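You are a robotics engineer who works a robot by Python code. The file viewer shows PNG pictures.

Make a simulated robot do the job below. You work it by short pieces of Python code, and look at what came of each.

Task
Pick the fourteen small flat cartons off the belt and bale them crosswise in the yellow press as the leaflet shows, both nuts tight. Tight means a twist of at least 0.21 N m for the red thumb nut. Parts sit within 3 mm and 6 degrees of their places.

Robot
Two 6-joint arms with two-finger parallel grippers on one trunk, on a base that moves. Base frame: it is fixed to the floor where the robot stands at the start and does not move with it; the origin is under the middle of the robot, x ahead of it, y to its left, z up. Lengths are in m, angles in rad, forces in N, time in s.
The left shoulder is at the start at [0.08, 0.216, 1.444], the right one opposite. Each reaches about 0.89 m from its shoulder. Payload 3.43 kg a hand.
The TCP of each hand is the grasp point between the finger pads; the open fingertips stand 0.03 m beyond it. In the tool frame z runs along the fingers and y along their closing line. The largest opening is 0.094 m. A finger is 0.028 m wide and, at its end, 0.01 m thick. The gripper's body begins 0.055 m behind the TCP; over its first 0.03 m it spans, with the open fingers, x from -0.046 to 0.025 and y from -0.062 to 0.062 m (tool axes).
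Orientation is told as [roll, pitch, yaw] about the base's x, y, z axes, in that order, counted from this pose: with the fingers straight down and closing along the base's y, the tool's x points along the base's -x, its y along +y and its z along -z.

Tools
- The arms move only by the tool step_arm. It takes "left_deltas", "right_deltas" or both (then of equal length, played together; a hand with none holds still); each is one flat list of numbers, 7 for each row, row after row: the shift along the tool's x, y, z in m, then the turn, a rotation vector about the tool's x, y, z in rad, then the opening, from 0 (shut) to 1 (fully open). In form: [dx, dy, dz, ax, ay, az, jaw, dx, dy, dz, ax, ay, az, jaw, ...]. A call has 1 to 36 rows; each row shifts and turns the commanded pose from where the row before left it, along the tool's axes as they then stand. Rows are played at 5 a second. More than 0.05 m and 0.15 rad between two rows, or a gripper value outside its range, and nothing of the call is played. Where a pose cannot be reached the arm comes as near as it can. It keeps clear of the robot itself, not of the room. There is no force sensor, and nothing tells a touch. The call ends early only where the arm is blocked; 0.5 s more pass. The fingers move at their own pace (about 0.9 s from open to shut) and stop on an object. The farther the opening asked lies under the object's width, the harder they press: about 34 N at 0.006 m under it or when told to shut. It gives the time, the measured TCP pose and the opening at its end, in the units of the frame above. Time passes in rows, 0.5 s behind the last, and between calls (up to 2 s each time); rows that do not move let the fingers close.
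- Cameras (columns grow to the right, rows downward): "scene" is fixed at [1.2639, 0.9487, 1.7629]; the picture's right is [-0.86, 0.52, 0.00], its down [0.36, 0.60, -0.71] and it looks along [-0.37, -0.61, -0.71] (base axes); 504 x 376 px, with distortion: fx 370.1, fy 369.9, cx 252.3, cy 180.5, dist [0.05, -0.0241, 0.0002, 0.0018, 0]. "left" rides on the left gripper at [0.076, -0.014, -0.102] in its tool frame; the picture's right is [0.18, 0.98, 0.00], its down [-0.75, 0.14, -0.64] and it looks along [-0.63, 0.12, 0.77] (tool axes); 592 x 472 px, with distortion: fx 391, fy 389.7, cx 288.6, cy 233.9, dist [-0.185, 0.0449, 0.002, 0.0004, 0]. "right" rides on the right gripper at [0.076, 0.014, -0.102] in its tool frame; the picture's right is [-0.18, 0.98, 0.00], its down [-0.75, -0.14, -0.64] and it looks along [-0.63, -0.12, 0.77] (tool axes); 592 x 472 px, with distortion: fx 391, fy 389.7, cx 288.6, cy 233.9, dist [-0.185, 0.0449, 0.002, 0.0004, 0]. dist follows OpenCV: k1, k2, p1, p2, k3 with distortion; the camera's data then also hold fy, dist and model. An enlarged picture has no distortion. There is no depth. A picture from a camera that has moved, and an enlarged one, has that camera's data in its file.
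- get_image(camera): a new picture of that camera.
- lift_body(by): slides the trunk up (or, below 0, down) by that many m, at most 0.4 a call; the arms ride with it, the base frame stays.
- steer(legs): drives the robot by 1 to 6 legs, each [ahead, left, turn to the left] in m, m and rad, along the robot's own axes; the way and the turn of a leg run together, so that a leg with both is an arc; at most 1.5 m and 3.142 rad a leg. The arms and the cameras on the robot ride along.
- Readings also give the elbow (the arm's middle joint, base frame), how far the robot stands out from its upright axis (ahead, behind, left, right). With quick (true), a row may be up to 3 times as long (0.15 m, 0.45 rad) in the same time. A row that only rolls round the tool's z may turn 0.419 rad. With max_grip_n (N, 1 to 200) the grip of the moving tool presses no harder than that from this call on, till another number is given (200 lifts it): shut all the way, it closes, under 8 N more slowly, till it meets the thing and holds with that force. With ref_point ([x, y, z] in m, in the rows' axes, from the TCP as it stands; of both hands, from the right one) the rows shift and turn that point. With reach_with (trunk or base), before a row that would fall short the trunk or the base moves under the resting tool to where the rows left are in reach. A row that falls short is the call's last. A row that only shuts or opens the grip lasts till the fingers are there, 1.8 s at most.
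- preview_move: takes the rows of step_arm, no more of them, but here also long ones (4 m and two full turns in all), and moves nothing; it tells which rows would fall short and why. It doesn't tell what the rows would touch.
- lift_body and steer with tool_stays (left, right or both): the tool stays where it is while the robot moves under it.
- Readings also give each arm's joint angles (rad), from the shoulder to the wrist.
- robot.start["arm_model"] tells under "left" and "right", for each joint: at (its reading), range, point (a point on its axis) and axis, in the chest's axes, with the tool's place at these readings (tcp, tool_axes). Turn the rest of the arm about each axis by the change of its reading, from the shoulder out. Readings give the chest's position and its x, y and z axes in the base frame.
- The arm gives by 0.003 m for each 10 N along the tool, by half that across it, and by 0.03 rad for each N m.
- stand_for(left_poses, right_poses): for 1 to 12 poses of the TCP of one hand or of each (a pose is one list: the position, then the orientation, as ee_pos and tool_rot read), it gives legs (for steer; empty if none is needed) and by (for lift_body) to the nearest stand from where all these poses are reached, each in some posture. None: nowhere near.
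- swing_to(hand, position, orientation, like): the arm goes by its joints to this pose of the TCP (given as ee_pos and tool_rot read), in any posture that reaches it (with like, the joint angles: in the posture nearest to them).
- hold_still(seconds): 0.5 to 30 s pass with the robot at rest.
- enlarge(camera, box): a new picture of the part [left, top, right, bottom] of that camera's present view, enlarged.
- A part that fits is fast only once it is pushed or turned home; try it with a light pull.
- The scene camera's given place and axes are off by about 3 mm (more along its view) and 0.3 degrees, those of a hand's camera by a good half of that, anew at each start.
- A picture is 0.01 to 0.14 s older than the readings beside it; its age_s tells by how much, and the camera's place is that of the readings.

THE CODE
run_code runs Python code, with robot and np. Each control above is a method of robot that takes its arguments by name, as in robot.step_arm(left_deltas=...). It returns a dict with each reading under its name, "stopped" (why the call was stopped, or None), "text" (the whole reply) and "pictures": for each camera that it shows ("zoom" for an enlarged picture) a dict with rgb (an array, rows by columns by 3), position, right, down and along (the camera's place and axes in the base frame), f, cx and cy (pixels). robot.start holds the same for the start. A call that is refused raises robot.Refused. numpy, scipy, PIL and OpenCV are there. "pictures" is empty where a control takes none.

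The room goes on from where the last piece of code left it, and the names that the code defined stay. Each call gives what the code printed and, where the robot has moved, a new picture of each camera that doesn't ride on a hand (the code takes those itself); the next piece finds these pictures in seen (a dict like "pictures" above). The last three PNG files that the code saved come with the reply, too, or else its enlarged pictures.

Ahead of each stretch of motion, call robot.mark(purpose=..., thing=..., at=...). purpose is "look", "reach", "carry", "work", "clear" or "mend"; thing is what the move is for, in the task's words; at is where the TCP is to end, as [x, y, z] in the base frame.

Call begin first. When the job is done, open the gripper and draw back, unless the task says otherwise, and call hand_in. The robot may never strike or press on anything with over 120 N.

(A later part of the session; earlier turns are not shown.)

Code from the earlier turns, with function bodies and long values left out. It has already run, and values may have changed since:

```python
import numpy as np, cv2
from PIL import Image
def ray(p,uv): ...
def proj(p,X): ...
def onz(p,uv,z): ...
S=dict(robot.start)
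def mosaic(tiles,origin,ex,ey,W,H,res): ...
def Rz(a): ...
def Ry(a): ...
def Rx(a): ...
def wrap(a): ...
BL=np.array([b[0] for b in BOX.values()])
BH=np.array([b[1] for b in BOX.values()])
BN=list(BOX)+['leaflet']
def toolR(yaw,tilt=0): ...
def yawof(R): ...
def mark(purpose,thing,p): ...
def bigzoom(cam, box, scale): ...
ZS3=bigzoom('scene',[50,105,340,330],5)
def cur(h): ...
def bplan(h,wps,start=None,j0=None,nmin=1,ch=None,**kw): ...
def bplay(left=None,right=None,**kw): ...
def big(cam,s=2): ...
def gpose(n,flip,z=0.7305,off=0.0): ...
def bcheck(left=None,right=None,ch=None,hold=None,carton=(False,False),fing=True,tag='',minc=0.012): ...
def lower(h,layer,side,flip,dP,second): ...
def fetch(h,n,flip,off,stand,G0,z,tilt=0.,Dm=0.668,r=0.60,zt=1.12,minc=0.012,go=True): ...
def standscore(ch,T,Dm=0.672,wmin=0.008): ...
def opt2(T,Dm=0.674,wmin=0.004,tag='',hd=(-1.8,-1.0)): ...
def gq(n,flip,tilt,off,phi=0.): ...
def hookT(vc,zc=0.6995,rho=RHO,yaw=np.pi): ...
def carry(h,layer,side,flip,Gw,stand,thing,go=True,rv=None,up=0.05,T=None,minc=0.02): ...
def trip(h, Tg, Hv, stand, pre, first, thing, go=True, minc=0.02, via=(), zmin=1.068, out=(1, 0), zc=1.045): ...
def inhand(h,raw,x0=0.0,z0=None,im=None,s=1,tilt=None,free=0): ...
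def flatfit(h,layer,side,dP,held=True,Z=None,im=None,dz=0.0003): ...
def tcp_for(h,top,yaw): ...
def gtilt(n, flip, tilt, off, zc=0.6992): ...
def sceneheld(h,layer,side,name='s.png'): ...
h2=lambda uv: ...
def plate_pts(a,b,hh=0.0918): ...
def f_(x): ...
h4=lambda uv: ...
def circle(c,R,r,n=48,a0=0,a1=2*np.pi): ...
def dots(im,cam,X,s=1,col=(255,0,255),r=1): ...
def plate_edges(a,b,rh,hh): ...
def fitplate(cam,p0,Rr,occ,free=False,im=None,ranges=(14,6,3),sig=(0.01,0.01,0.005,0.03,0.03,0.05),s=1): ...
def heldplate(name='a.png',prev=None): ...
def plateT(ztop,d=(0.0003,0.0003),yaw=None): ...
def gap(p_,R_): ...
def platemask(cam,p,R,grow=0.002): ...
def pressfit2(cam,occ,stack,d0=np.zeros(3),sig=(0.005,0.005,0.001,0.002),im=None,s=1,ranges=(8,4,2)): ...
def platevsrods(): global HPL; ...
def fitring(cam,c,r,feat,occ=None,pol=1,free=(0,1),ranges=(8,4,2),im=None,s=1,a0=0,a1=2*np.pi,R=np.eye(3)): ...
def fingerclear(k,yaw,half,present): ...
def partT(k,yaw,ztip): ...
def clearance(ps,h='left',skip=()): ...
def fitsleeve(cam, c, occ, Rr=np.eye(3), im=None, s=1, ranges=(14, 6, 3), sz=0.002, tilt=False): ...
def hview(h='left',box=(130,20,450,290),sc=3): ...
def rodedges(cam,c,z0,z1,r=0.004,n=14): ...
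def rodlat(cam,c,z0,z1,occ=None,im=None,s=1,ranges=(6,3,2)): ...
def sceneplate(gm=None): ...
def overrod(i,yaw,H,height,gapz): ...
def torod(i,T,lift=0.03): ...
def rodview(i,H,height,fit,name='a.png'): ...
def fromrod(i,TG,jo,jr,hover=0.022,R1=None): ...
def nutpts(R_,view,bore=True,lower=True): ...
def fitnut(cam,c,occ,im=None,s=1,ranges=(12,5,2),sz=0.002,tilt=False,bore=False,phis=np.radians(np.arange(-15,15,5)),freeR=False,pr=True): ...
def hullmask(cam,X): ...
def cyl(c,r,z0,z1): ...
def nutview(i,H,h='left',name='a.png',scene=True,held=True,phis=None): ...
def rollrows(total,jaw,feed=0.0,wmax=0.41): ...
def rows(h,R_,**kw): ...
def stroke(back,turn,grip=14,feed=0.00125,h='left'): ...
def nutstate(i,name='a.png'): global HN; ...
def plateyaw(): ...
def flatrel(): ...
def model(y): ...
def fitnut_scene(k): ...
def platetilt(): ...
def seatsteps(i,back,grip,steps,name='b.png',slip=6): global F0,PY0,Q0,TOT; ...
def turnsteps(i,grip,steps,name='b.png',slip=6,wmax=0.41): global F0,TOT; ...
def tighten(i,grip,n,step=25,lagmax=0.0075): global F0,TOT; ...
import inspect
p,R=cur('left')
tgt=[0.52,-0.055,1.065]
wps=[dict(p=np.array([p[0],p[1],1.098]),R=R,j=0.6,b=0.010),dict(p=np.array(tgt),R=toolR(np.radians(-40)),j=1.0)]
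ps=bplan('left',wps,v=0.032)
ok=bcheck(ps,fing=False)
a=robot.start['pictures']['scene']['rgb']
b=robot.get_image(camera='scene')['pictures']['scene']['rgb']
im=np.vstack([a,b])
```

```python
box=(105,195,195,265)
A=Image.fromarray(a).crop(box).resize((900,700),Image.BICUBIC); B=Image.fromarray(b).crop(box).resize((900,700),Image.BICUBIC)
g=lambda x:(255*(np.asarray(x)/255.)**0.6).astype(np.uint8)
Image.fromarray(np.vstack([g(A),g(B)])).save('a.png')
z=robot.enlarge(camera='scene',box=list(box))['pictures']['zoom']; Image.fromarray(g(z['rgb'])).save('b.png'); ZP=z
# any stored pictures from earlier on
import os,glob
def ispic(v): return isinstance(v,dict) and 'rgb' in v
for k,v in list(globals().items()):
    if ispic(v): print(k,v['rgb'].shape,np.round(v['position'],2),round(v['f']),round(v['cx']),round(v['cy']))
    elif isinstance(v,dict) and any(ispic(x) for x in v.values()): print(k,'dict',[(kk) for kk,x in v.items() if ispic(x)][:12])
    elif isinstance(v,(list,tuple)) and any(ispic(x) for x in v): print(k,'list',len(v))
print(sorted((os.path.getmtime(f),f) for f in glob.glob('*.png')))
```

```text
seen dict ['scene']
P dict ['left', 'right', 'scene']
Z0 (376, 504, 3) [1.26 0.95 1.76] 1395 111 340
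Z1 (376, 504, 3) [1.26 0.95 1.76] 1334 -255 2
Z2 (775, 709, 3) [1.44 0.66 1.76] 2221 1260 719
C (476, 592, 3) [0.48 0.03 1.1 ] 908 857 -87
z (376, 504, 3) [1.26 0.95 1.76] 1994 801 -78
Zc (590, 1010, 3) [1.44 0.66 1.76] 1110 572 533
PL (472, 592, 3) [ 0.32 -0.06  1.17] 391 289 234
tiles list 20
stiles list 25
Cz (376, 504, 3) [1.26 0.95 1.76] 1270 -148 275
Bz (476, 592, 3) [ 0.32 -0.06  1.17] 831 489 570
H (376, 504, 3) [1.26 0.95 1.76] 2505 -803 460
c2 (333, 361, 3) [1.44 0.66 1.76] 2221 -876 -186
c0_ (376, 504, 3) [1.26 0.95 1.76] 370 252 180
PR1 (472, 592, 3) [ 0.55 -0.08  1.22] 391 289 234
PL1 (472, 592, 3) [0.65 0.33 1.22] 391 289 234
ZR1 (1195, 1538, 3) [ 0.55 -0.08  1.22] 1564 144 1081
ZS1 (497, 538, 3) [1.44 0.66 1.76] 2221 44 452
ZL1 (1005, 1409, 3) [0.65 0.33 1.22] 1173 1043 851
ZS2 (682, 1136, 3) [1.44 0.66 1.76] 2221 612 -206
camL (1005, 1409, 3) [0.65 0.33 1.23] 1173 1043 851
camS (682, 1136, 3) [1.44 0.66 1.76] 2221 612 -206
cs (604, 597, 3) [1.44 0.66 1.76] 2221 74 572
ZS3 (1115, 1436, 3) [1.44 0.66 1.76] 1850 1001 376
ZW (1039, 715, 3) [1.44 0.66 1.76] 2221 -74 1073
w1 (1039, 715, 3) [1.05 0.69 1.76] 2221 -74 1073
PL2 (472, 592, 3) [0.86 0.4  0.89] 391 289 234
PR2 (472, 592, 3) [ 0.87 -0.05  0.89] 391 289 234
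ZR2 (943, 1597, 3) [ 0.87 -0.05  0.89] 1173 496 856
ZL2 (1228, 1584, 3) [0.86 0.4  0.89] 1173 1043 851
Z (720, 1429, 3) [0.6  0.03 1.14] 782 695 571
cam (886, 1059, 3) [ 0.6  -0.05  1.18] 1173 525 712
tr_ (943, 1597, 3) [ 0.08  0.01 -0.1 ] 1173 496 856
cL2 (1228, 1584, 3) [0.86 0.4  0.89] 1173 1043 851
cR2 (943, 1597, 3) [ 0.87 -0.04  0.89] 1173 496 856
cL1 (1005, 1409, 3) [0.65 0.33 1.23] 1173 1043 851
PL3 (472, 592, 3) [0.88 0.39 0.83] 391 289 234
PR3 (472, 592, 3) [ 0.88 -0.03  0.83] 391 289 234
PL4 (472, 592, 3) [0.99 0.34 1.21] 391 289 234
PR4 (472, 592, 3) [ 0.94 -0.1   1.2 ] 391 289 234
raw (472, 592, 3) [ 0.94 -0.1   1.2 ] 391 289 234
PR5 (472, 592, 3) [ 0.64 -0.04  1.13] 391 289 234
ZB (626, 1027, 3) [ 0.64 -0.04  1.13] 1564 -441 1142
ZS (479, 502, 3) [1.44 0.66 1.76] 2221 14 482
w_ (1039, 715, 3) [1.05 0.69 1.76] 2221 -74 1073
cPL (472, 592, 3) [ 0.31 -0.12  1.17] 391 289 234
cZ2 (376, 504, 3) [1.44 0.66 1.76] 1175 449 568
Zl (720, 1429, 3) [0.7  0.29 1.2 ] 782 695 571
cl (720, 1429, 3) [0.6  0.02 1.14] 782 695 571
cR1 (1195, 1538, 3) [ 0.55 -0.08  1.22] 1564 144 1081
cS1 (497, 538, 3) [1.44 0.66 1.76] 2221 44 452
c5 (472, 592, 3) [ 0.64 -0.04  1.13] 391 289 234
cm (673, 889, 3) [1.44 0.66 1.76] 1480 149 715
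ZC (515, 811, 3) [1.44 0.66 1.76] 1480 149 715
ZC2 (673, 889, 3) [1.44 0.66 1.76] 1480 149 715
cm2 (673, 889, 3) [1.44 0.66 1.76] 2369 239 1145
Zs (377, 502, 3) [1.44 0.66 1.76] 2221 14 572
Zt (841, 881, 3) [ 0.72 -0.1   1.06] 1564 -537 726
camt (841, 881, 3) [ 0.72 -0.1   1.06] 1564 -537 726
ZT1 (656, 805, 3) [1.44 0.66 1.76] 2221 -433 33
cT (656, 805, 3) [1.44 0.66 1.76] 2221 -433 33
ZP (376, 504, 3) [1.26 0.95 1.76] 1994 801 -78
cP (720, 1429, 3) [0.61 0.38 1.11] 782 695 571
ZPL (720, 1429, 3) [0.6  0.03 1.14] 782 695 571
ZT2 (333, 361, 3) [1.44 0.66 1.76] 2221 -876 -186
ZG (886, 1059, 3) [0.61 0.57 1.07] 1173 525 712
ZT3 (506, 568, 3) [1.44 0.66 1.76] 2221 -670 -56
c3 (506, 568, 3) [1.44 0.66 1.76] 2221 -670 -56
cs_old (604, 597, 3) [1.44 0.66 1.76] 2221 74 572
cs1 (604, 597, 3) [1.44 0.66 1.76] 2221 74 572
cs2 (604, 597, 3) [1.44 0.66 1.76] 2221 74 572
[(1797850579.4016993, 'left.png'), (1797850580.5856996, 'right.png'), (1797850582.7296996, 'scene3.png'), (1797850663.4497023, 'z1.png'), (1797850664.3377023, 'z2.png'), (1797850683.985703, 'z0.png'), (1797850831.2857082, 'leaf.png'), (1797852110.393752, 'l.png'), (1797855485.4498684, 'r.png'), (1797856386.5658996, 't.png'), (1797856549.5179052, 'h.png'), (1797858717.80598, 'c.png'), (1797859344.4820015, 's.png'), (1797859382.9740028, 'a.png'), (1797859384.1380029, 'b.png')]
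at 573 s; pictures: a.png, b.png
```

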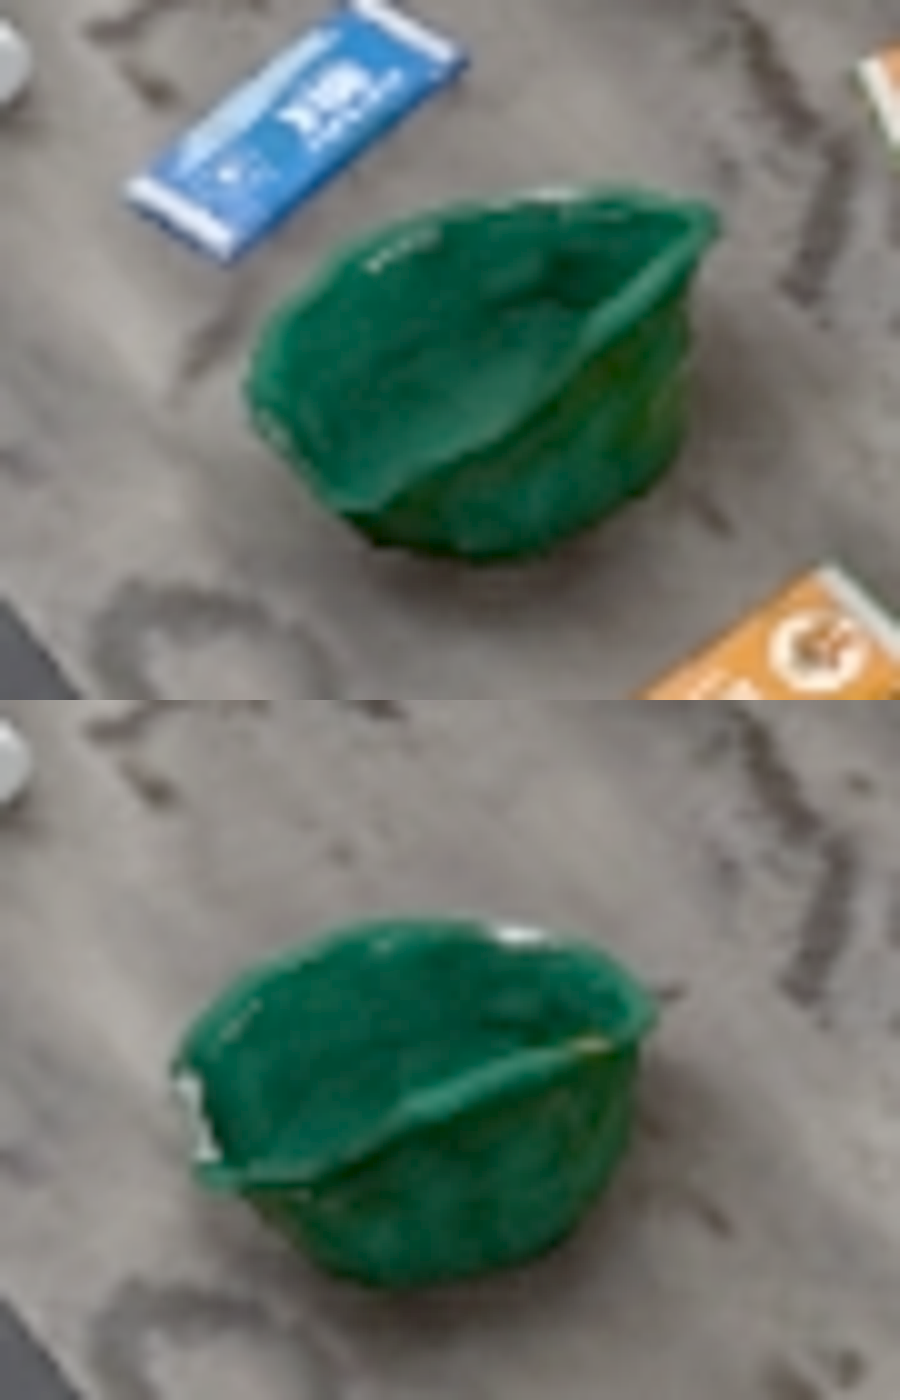

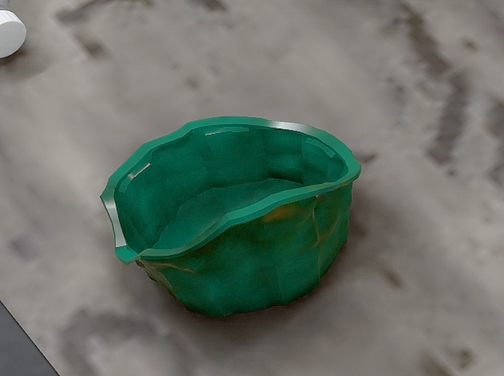

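```python
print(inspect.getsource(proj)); 
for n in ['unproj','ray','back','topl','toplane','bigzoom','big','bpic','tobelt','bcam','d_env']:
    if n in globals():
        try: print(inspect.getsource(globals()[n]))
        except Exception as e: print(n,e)
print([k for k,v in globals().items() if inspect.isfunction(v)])
ims=[]
for k in ['Z0','Z1','Cz','cZ2','ZS3','ZS2','ZW','Zc','PL1','PR1','PL2','PR2','PL4','PR4','PL3','PR3']:
    im=Image.fromarray(globals()[k]['rgb']).resize((380,290)); 
    from PIL import ImageDraw
    ImageDraw.Draw(im).text((5,5),k,fill=(255,255,0)); ims.append(np.asarray(im))
Image.fromarray(np.vstack([np.hstack(ims[i:i+4]) for i in range(0,16,4)])).save('a.png')
```

```text
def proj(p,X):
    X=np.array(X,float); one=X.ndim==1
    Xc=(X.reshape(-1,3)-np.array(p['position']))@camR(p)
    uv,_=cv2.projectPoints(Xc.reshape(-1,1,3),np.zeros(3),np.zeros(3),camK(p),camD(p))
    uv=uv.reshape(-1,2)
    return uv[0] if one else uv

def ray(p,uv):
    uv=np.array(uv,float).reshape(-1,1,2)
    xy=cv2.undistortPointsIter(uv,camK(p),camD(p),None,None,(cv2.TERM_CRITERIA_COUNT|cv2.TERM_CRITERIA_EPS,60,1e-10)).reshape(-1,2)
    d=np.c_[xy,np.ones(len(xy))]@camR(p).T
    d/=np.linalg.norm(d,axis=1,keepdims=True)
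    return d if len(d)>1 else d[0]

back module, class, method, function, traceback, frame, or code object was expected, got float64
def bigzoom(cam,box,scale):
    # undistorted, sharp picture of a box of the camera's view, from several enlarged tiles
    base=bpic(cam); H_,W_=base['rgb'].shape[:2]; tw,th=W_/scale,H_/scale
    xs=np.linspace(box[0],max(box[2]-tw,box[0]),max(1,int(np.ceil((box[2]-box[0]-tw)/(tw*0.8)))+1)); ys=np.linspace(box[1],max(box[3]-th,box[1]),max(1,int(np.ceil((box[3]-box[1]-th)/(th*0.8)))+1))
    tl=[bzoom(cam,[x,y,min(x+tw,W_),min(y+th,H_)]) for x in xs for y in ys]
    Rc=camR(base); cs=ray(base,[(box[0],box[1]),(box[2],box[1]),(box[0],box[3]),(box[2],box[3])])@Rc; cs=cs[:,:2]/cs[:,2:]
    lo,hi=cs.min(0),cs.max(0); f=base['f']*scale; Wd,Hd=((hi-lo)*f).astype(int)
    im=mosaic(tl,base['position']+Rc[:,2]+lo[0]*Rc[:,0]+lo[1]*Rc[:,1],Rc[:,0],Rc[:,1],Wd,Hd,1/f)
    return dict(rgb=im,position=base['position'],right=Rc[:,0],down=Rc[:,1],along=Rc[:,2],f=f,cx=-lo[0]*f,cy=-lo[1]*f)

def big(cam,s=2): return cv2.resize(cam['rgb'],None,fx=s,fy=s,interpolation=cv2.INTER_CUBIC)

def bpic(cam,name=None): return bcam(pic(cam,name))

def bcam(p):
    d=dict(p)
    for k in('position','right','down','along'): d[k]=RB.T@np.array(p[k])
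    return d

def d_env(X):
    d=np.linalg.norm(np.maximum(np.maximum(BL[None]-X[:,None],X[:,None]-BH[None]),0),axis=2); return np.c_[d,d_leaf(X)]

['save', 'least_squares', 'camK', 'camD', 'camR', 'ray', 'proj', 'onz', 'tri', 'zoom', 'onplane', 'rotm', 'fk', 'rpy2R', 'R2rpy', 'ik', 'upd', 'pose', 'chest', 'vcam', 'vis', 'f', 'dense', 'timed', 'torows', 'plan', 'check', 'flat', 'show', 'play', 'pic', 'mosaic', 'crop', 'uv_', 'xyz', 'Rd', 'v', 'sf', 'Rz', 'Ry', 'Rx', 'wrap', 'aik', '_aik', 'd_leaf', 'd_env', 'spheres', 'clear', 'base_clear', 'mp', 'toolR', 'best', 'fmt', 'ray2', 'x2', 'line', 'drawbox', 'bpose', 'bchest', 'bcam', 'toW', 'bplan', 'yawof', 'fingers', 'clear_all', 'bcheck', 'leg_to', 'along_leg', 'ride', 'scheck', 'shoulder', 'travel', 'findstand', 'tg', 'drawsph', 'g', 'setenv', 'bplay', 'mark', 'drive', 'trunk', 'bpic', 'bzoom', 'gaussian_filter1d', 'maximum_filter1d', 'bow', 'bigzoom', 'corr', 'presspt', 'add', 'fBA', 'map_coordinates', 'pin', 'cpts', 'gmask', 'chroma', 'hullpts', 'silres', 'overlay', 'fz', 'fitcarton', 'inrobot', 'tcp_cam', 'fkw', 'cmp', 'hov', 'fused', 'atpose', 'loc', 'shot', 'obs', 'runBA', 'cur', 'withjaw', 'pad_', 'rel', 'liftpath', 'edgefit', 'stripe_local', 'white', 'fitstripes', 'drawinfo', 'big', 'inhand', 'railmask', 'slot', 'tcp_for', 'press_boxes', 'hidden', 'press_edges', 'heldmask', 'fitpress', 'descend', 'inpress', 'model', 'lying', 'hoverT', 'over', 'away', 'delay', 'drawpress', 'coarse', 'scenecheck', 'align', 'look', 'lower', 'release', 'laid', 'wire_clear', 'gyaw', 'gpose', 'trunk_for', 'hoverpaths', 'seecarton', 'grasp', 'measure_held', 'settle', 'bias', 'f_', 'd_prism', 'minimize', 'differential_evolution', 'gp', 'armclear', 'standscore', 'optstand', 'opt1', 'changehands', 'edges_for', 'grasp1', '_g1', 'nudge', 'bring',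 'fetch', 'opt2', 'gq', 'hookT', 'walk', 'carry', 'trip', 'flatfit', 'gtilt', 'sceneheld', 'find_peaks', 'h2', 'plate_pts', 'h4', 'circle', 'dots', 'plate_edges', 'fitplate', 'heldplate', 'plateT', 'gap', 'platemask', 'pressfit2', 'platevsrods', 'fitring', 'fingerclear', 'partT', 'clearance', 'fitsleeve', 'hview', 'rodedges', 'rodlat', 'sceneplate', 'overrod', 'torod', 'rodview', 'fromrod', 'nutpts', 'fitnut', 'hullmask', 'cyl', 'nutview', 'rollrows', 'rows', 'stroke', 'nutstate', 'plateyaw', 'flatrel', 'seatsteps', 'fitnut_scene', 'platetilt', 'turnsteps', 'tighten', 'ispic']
at 573 s; pictures: a.png
```

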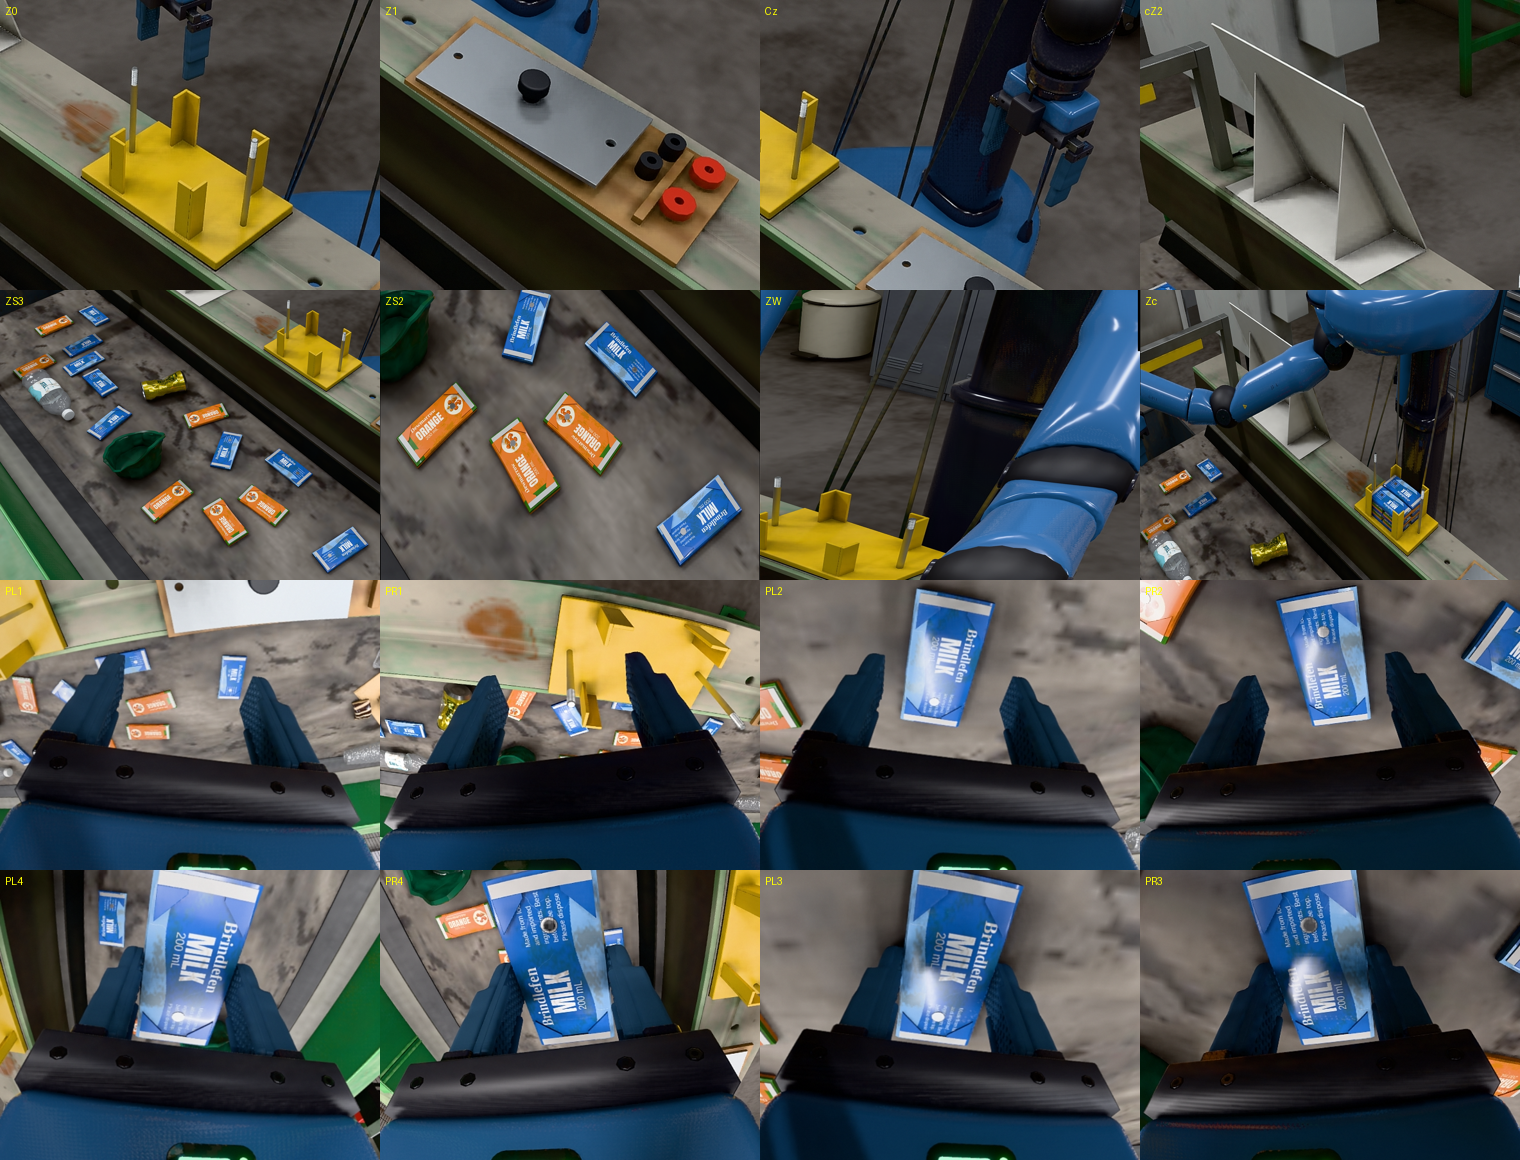

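```python
ip=BN.index('pot'); print(BL[ip],BH[ip])
NOWZ=bigzoom('scene',(100,190,200,270),6)
print(ZS3['position'],NOWZ['position'])
def viewas(cam,ref):
    H_,W_=ref['rgb'].shape[:2]; uu,vv=np.meshgrid(np.arange(W_),np.arange(H_)); d=ray(ref,np.c_[uu.ravel(),vv.ravel()]); uv=proj(cam,ref['position']+d).reshape(H_,W_,2).astype(np.float32)
    return cv2.remap(cam['rgb'],uv[...,0],uv[...,1],cv2.INTER_CUBIC)
OLDZ=dict(NOWZ); OLDZ['rgb']=viewas(ZS3,NOWZ)
gam=lambda x:(255*(np.asarray(x)/255.)**0.55).astype(np.uint8)
print(NOWZ['rgb'].shape)
Image.fromarray(np.vstack([gam(big(OLDZ,2))[150:850],gam(big(NOWZ,2))[150:850]])).save('a.png')
```

```text
[ 1.06 -0.2   0.7 ] [ 1.23 -0.07  0.79]
[1.4381 0.6552 1.7629] [1.4381 0.6552 1.7629]
(478, 595, 3)
at 573 s; pictures: a.png
```

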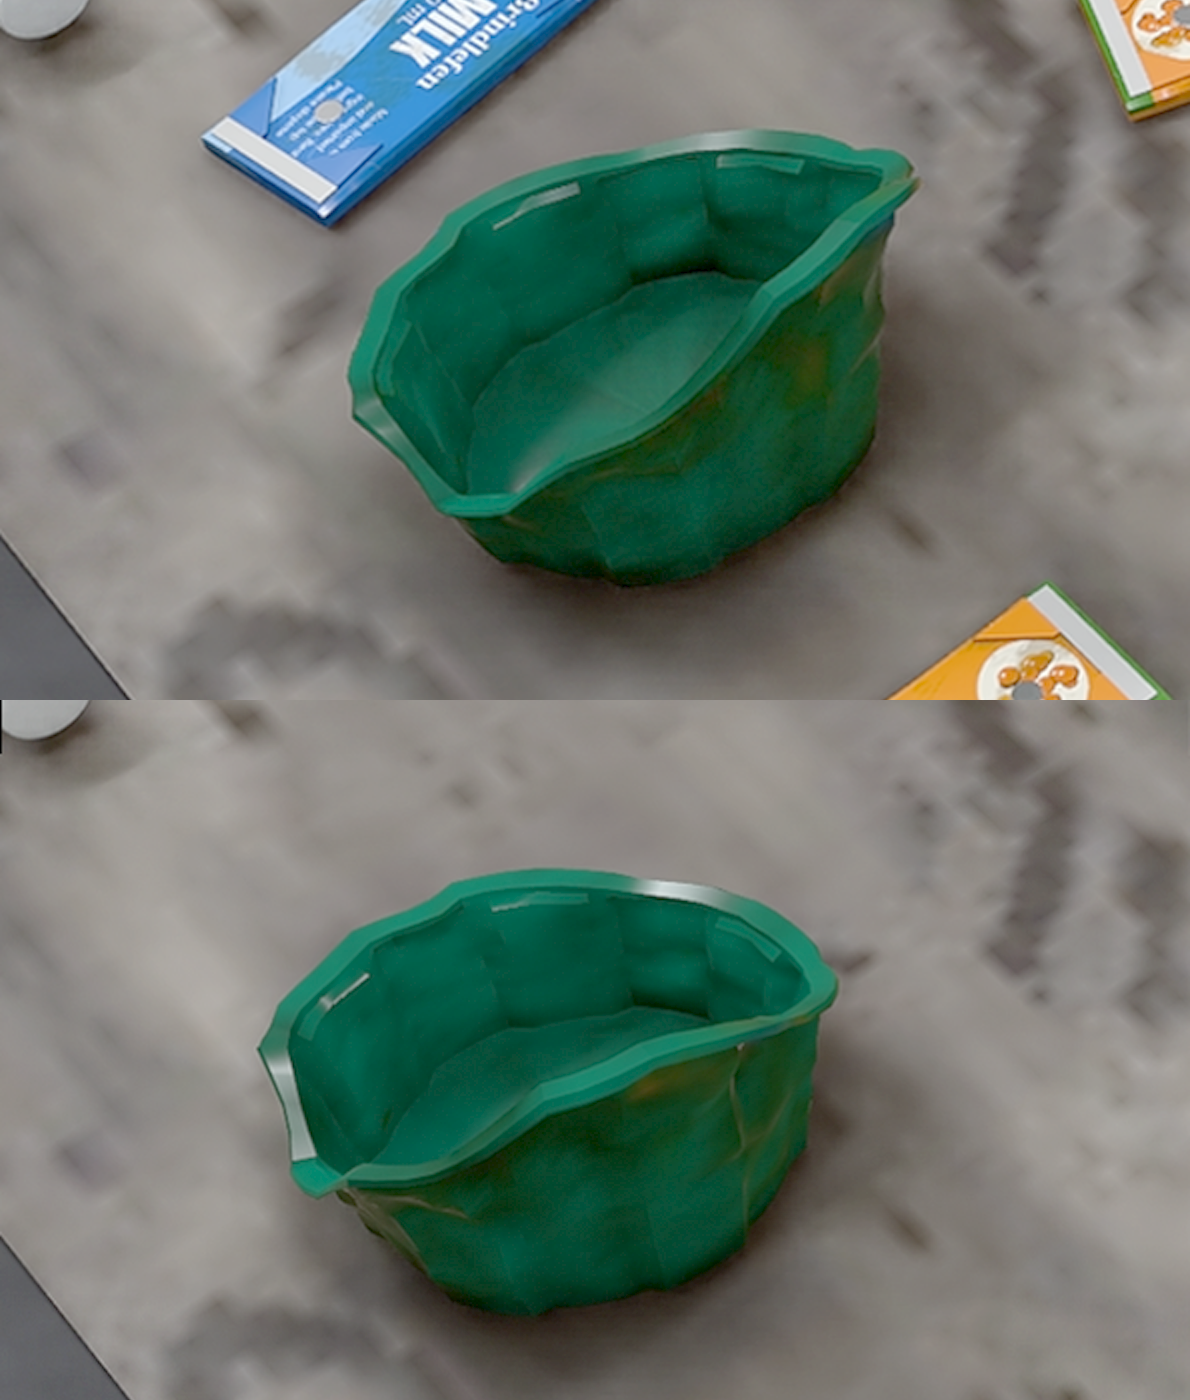

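```python
old=np.array([[353,415],[440,513],[918,182],[445,215],[633,283],[715,272],[760,290],[565,465]],float)
new=np.array([[259,347],[291,466],[838,290],[452,185],[510,327],[633,305],[625,358],[520,405]],float)
f2=lambda q:(q+[0,150]-0.5)/2
for zr in(0.76,0.775,0.79):
    Xo=onz(NOWZ,f2(old[:4]),zr); Xn=onz(NOWZ,f2(new[:4]),zr)
    ao=Xo[:,:2]-Xo[:,:2].mean(0); an=Xn[:,:2]-Xn[:,:2].mean(0)
    th=np.arctan2((ao[:,0]*an[:,1]-ao[:,1]*an[:,0]).sum(),(ao*an).sum())
    print(zr,'rim turn %.1f'%np.degrees(th),'shift mm',((Xn-Xo).mean(0)*1000).round(1),'res',((an-ao@Rz(th)[:2,:2].T)*1000).round(1).tolist())
    for i,j in((0,1),(0,2),(1,2)):
        do=Xo[j]-Xo[i]; dn=Xn[j]-Xn[i]; print('   ',i,j,'len %.1f %.1f'%(np.linalg.norm(do)*1000,np.linalg.norm(dn)*1000),'turn %.1f'%np.degrees(wrap(np.arctan2(dn[1],dn[0])-np.arctan2(do[1],do[0]))))
# top views
def topview(cam,z,res=0.00025):
    return gam(mosaic([cam],np.array([1.03,-0.25,z]),np.array([0,1.,0]),np.array([1.,0,0]),int(0.22/res),int(0.23/res),res))
Image.fromarray(np.hstack([topview(OLDZ,0.775),topview(NOWZ,0.775)])).save('a.png')
```

```text
0.76 rim turn -23.1 shift mm [ 15.2 -18.1   0. ] res [[0.1, -0.3], [-3.2, 0.4], [4.4, -4.8], [-1.3, 4.8]]
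    0 1 len 45.4 45.0 turn -18.8
    0 2 len 167.2 161.0 turn -22.7
    1 2 len 162.4 153.5 turn -22.2
0.775 rim turn -23.1 shift mm [ 15.  -17.8  -0. ] res [[0.1, -0.3], [-3.2, 0.4], [4.3, -4.8], [-1.2, 4.7]]
    0 1 len 44.7 44.3 turn -18.8
    0 2 len 164.7 158.6 turn -22.7
    1 2 len 160.0 151.2 turn -22.2
0.79 rim turn -23.1 shift mm [ 14.7 -17.5  -0. ] res [[0.1, -0.3], [-3.1, 0.4], [4.3, -4.7], [-1.2, 4.6]]
    0 1 len 44.1 43.6 turn -18.8
    0 2 len 162.2 156.2 turn -22.7
    1 2 len 157.6 148.9 turn -22.2
at 573 s; pictures: a.png
```

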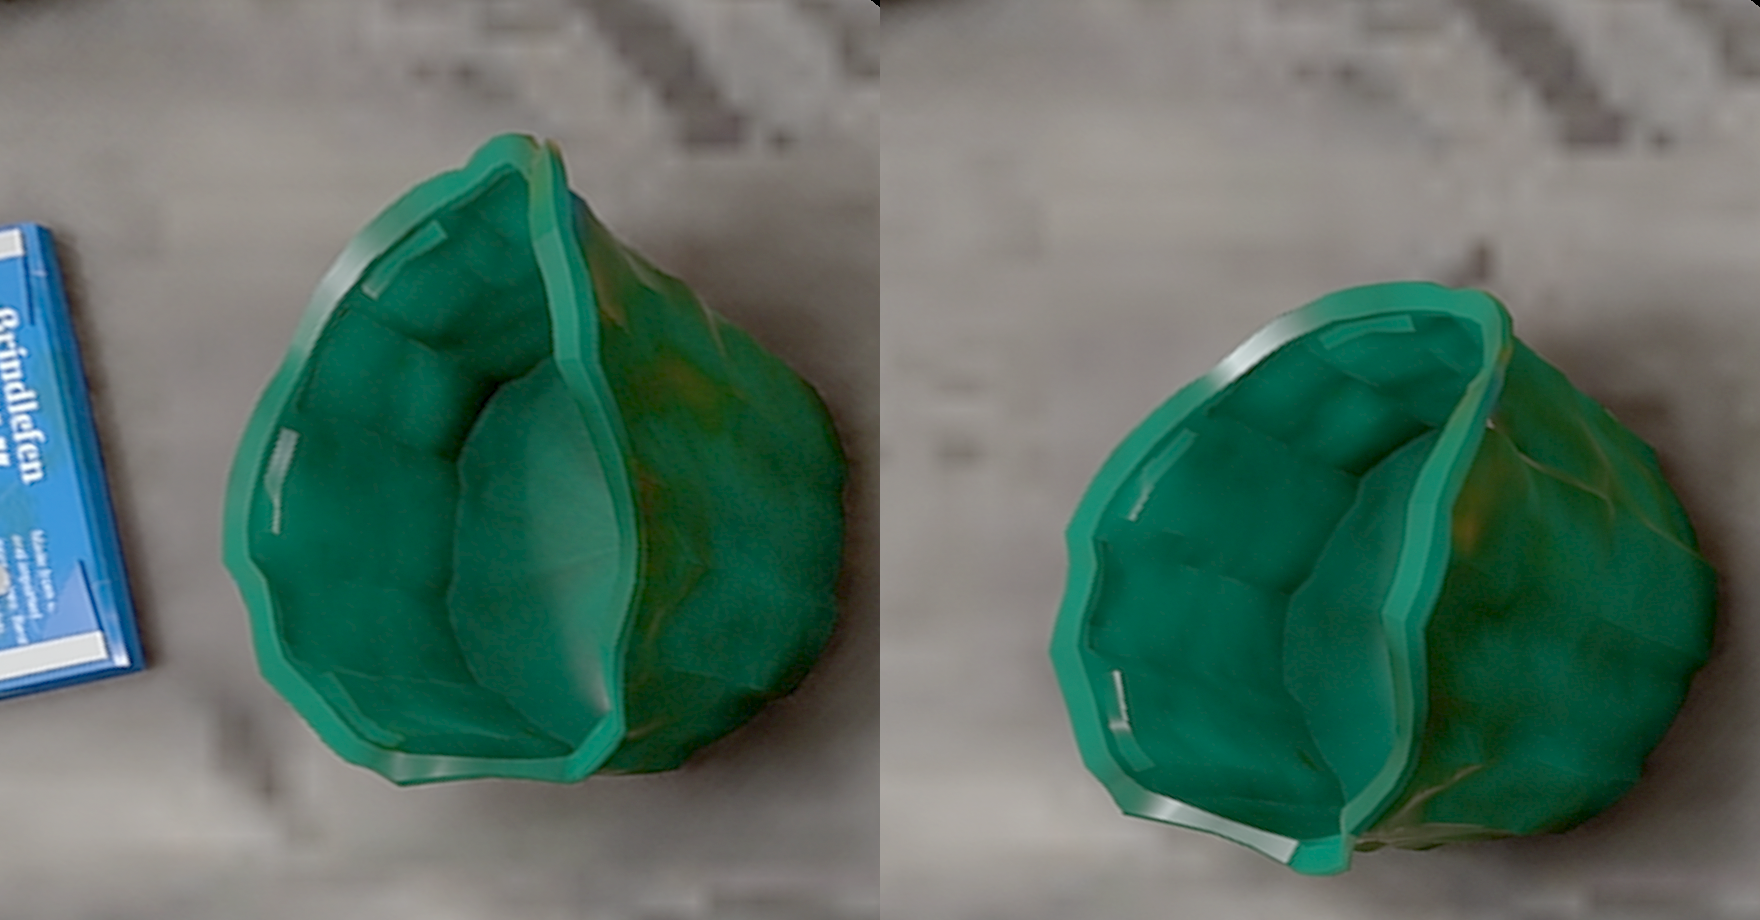

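```python
def show_(cam,x0,y0,name,s=5,w=310,h=250):
    im=cv2.resize(cam['rgb'][y0:y0+h,x0:x0+w],None,fx=s,fy=s,interpolation=cv2.INTER_CUBIC).astype(np.float32)
    im=(255*np.clip(im/110,0,1)**0.7).astype(np.uint8); Image.fromarray(im).save(name)
show_(OLDZ,160,130,'a.png'); show_(NOWZ,120,145,'b.png')
```

```text
at 573 s; pictures: a.png, b.png
```

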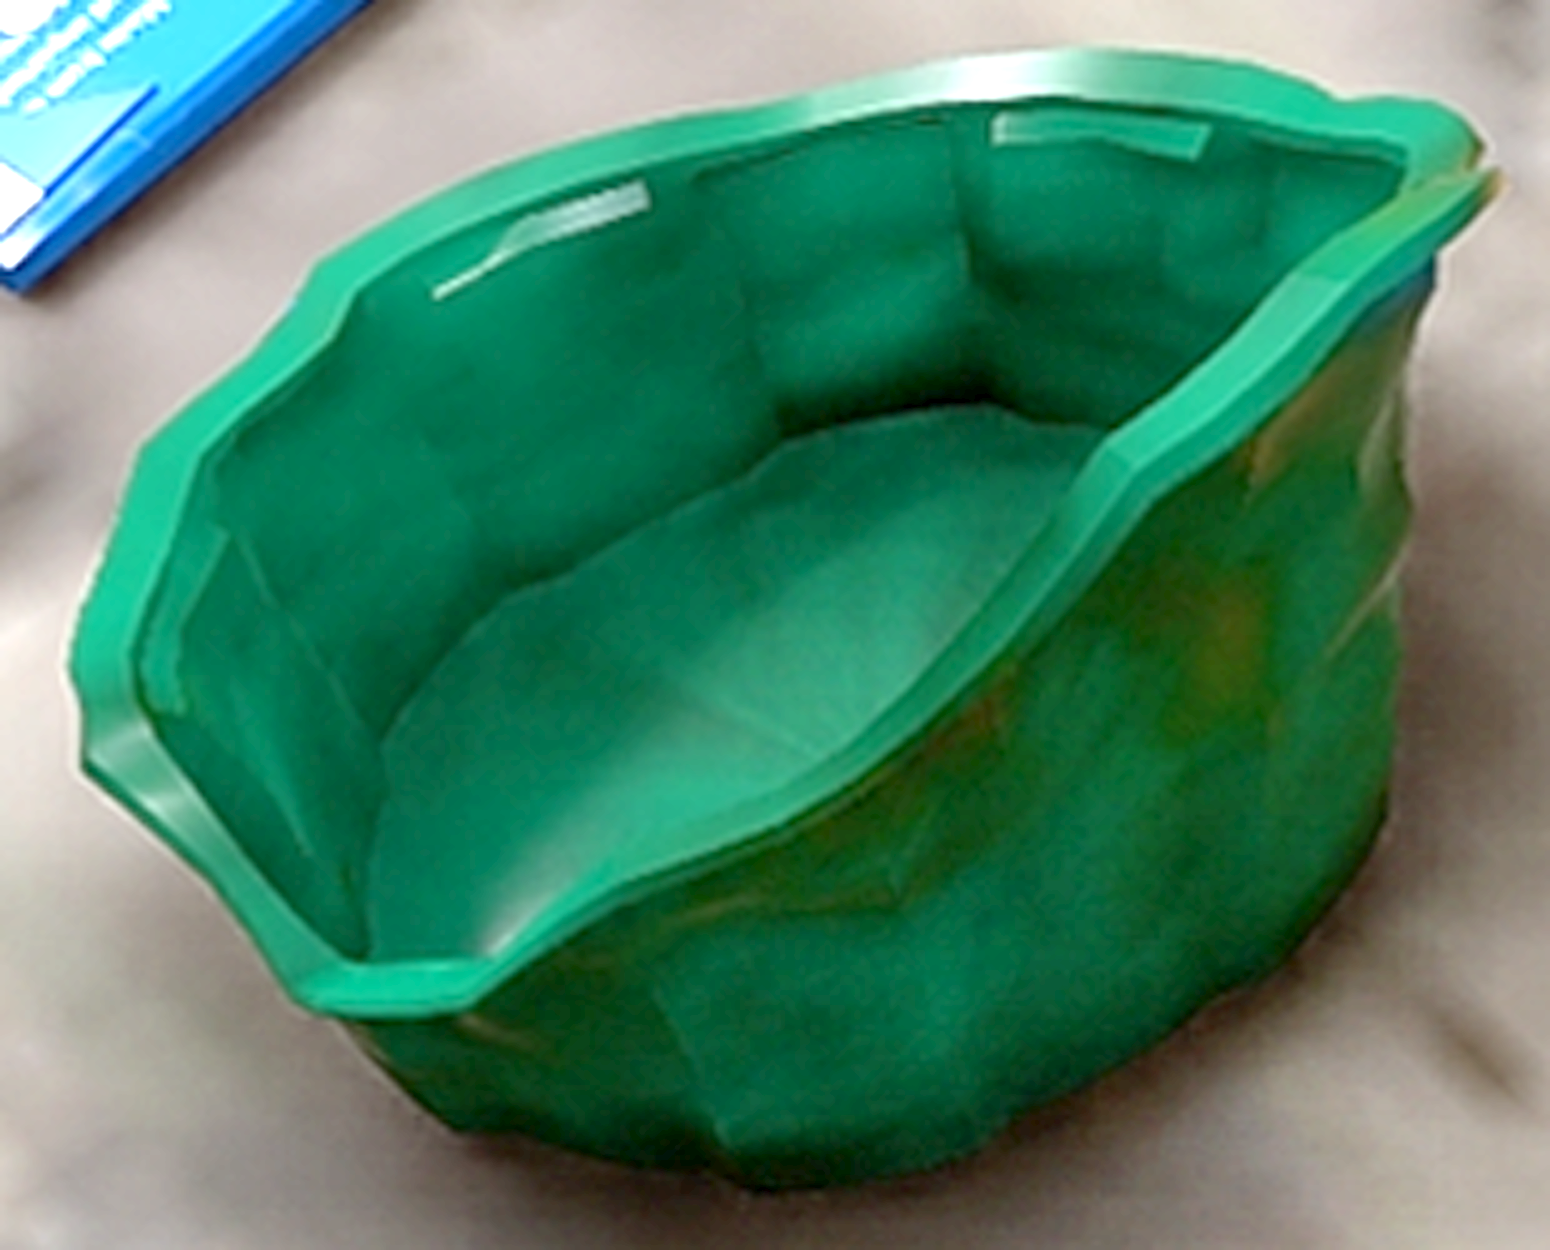

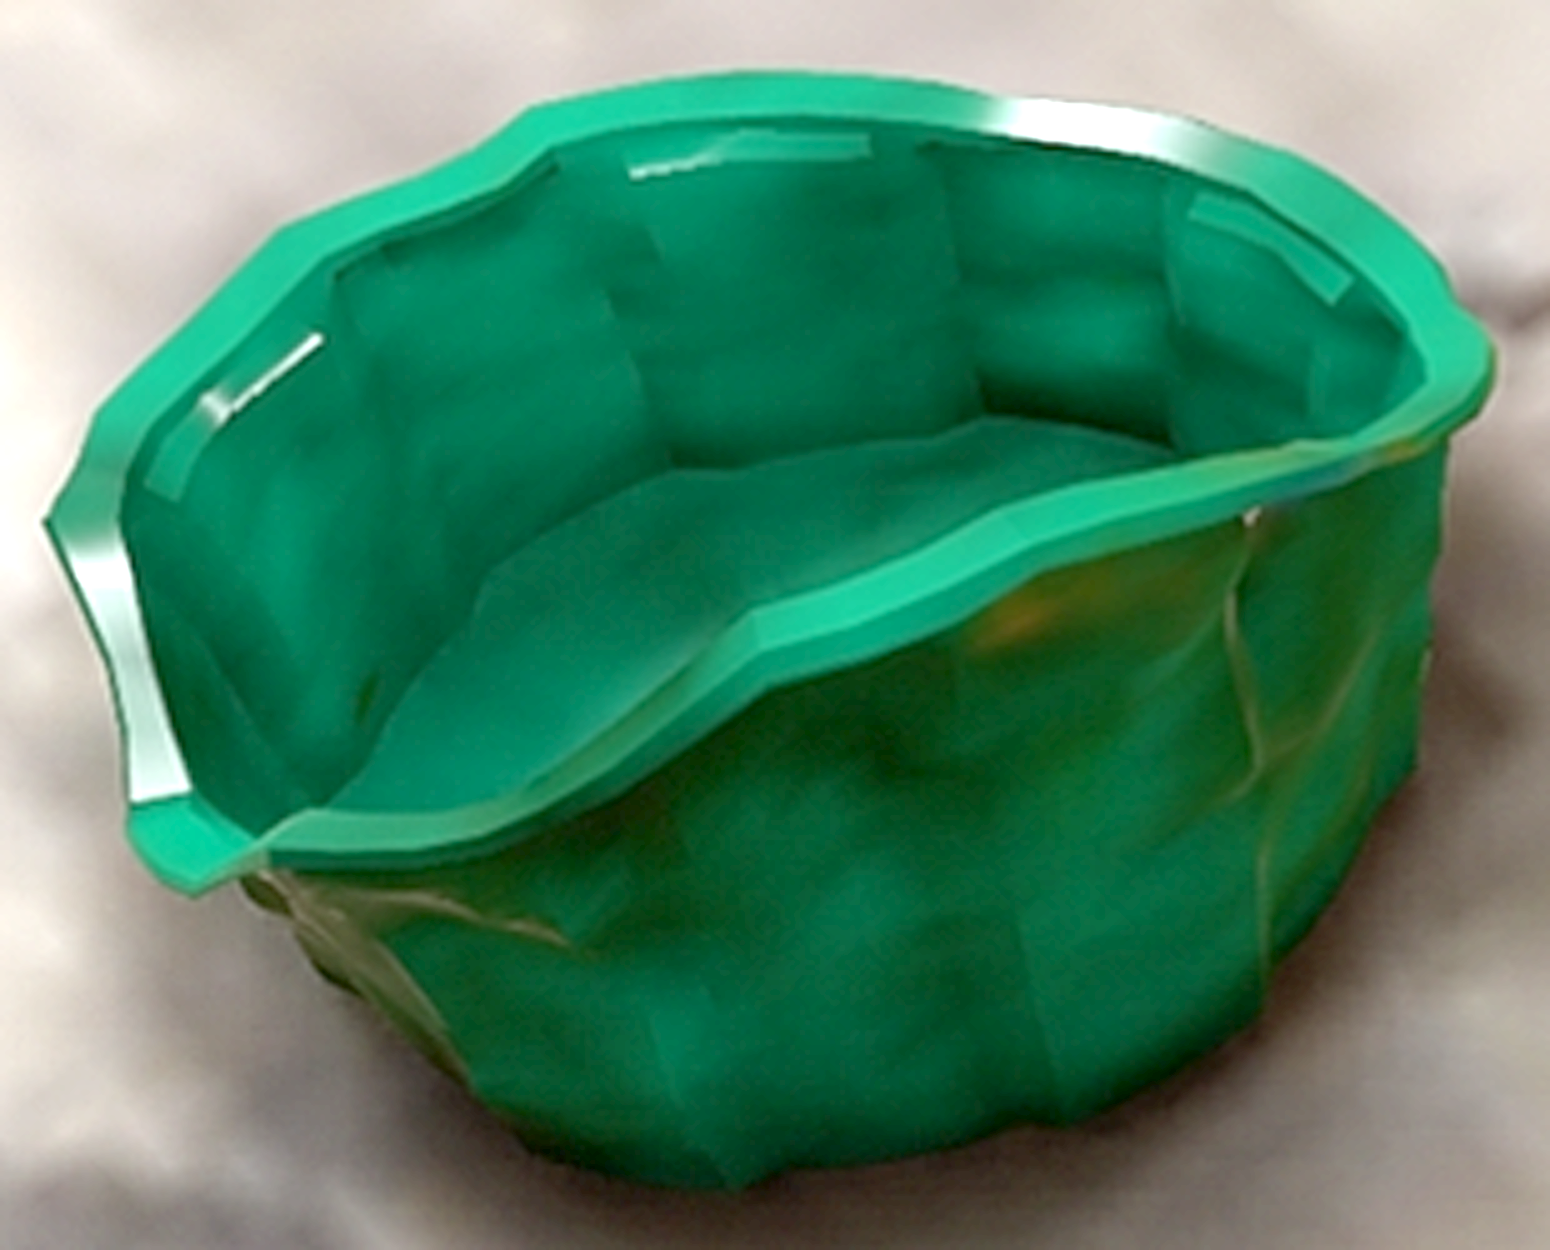

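```python
M=np.array([[82,768,45,522],[142,445,278,232],[315,263,528,108],[433,295,632,175],[645,182,868,135],[650,207,872,156],[995,116,1193,198],[995,143,1188,218],[1213,125,1352,280],[1197,160,1335,305],
[225,537,322,340],[185,712,180,500],[785,440,985,417],[497,600,660,470],[385,740,487,575],[990,405,1175,450],[1108,437,748,613],[1135,463,760,645],[1295,275,1003,510],[1345,283,1030,545],[900,895,570,945],[690,180,918,143]],float)
uo=(M[:,:2]+0.5)/5-0.5+[160,130]; un=(M[:,2:]+0.5)/5-0.5+[120,145]
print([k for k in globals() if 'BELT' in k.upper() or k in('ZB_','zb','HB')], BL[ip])
from scipy.optimize import least_squares as lsq
zfloor=0.725; C0=np.array([1.145,-0.135,0.72])
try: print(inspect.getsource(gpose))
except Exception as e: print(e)
def resid(x,tilt,zf,fixth=None):
    th=x[0] if fixth is None else fixth
    Rm=Rz(th)@Rx(x[3]*tilt)@Ry(x[4]*tilt); z=x[5:]
    X=np.array([onz(NOWZ,uo[k],z[k]) for k in range(len(M))]); Y=(X-C0)@Rm.T+C0+[x[1],x[2],0]
    return np.r_[(proj(NOWZ,Y)-un).ravel(),(z[12:16].mean()-zf)*3000,x[3]*0.1,x[4]*0.1]
for tilt in(0,1):
  for zf in(0.71,0.73):
    s_=lsq(resid,np.r_[-0.45,0.015,-0.018,0,0,np.full(len(M),0.77)],args=(tilt,zf),loss='soft_l1')
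    print('tilt',tilt,'zf',zf,'turn %.1f'%np.degrees(s_.x[0]),'shift',(s_.x[1:3]*1000).round(1),'tilt',np.degrees(s_.x[3:5]).round(1),'rms %.2f'%np.sqrt((s_.fun**2).sum()/len(M)));print('  z',s_.x[5:].round(3))
for th in(-22,-26,-28,-30,-32,-34,-38):
    s_=lsq(resid,np.r_[-0.45,0.015,-0.018,0,0,np.full(len(M),0.77)],args=(0,0.72,np.radians(th)),loss='soft_l1'); print(th,'rms %.2f'%np.sqrt((s_.fun**2).sum()/len(M)))
```

```text
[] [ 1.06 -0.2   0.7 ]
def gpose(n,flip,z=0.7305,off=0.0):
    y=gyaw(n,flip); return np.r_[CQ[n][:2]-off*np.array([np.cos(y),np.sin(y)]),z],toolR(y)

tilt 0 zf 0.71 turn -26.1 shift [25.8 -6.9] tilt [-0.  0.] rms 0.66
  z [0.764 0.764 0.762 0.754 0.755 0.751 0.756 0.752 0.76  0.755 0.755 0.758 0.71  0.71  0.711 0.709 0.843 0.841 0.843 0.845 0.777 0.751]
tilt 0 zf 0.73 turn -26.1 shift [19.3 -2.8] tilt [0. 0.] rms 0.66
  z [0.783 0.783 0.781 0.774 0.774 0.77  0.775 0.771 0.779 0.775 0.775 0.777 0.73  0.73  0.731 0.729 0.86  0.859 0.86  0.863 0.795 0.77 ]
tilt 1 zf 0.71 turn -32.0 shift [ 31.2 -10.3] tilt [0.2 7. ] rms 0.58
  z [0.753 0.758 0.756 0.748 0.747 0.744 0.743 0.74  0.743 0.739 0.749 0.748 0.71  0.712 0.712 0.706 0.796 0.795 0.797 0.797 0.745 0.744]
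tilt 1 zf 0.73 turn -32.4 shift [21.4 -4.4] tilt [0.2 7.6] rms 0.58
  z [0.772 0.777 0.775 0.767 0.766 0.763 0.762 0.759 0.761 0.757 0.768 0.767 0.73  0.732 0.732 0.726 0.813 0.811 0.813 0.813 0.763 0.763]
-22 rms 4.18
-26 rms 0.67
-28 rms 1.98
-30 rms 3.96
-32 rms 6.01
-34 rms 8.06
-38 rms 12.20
at 573 s; pictures: none, as the robot has not moved
```

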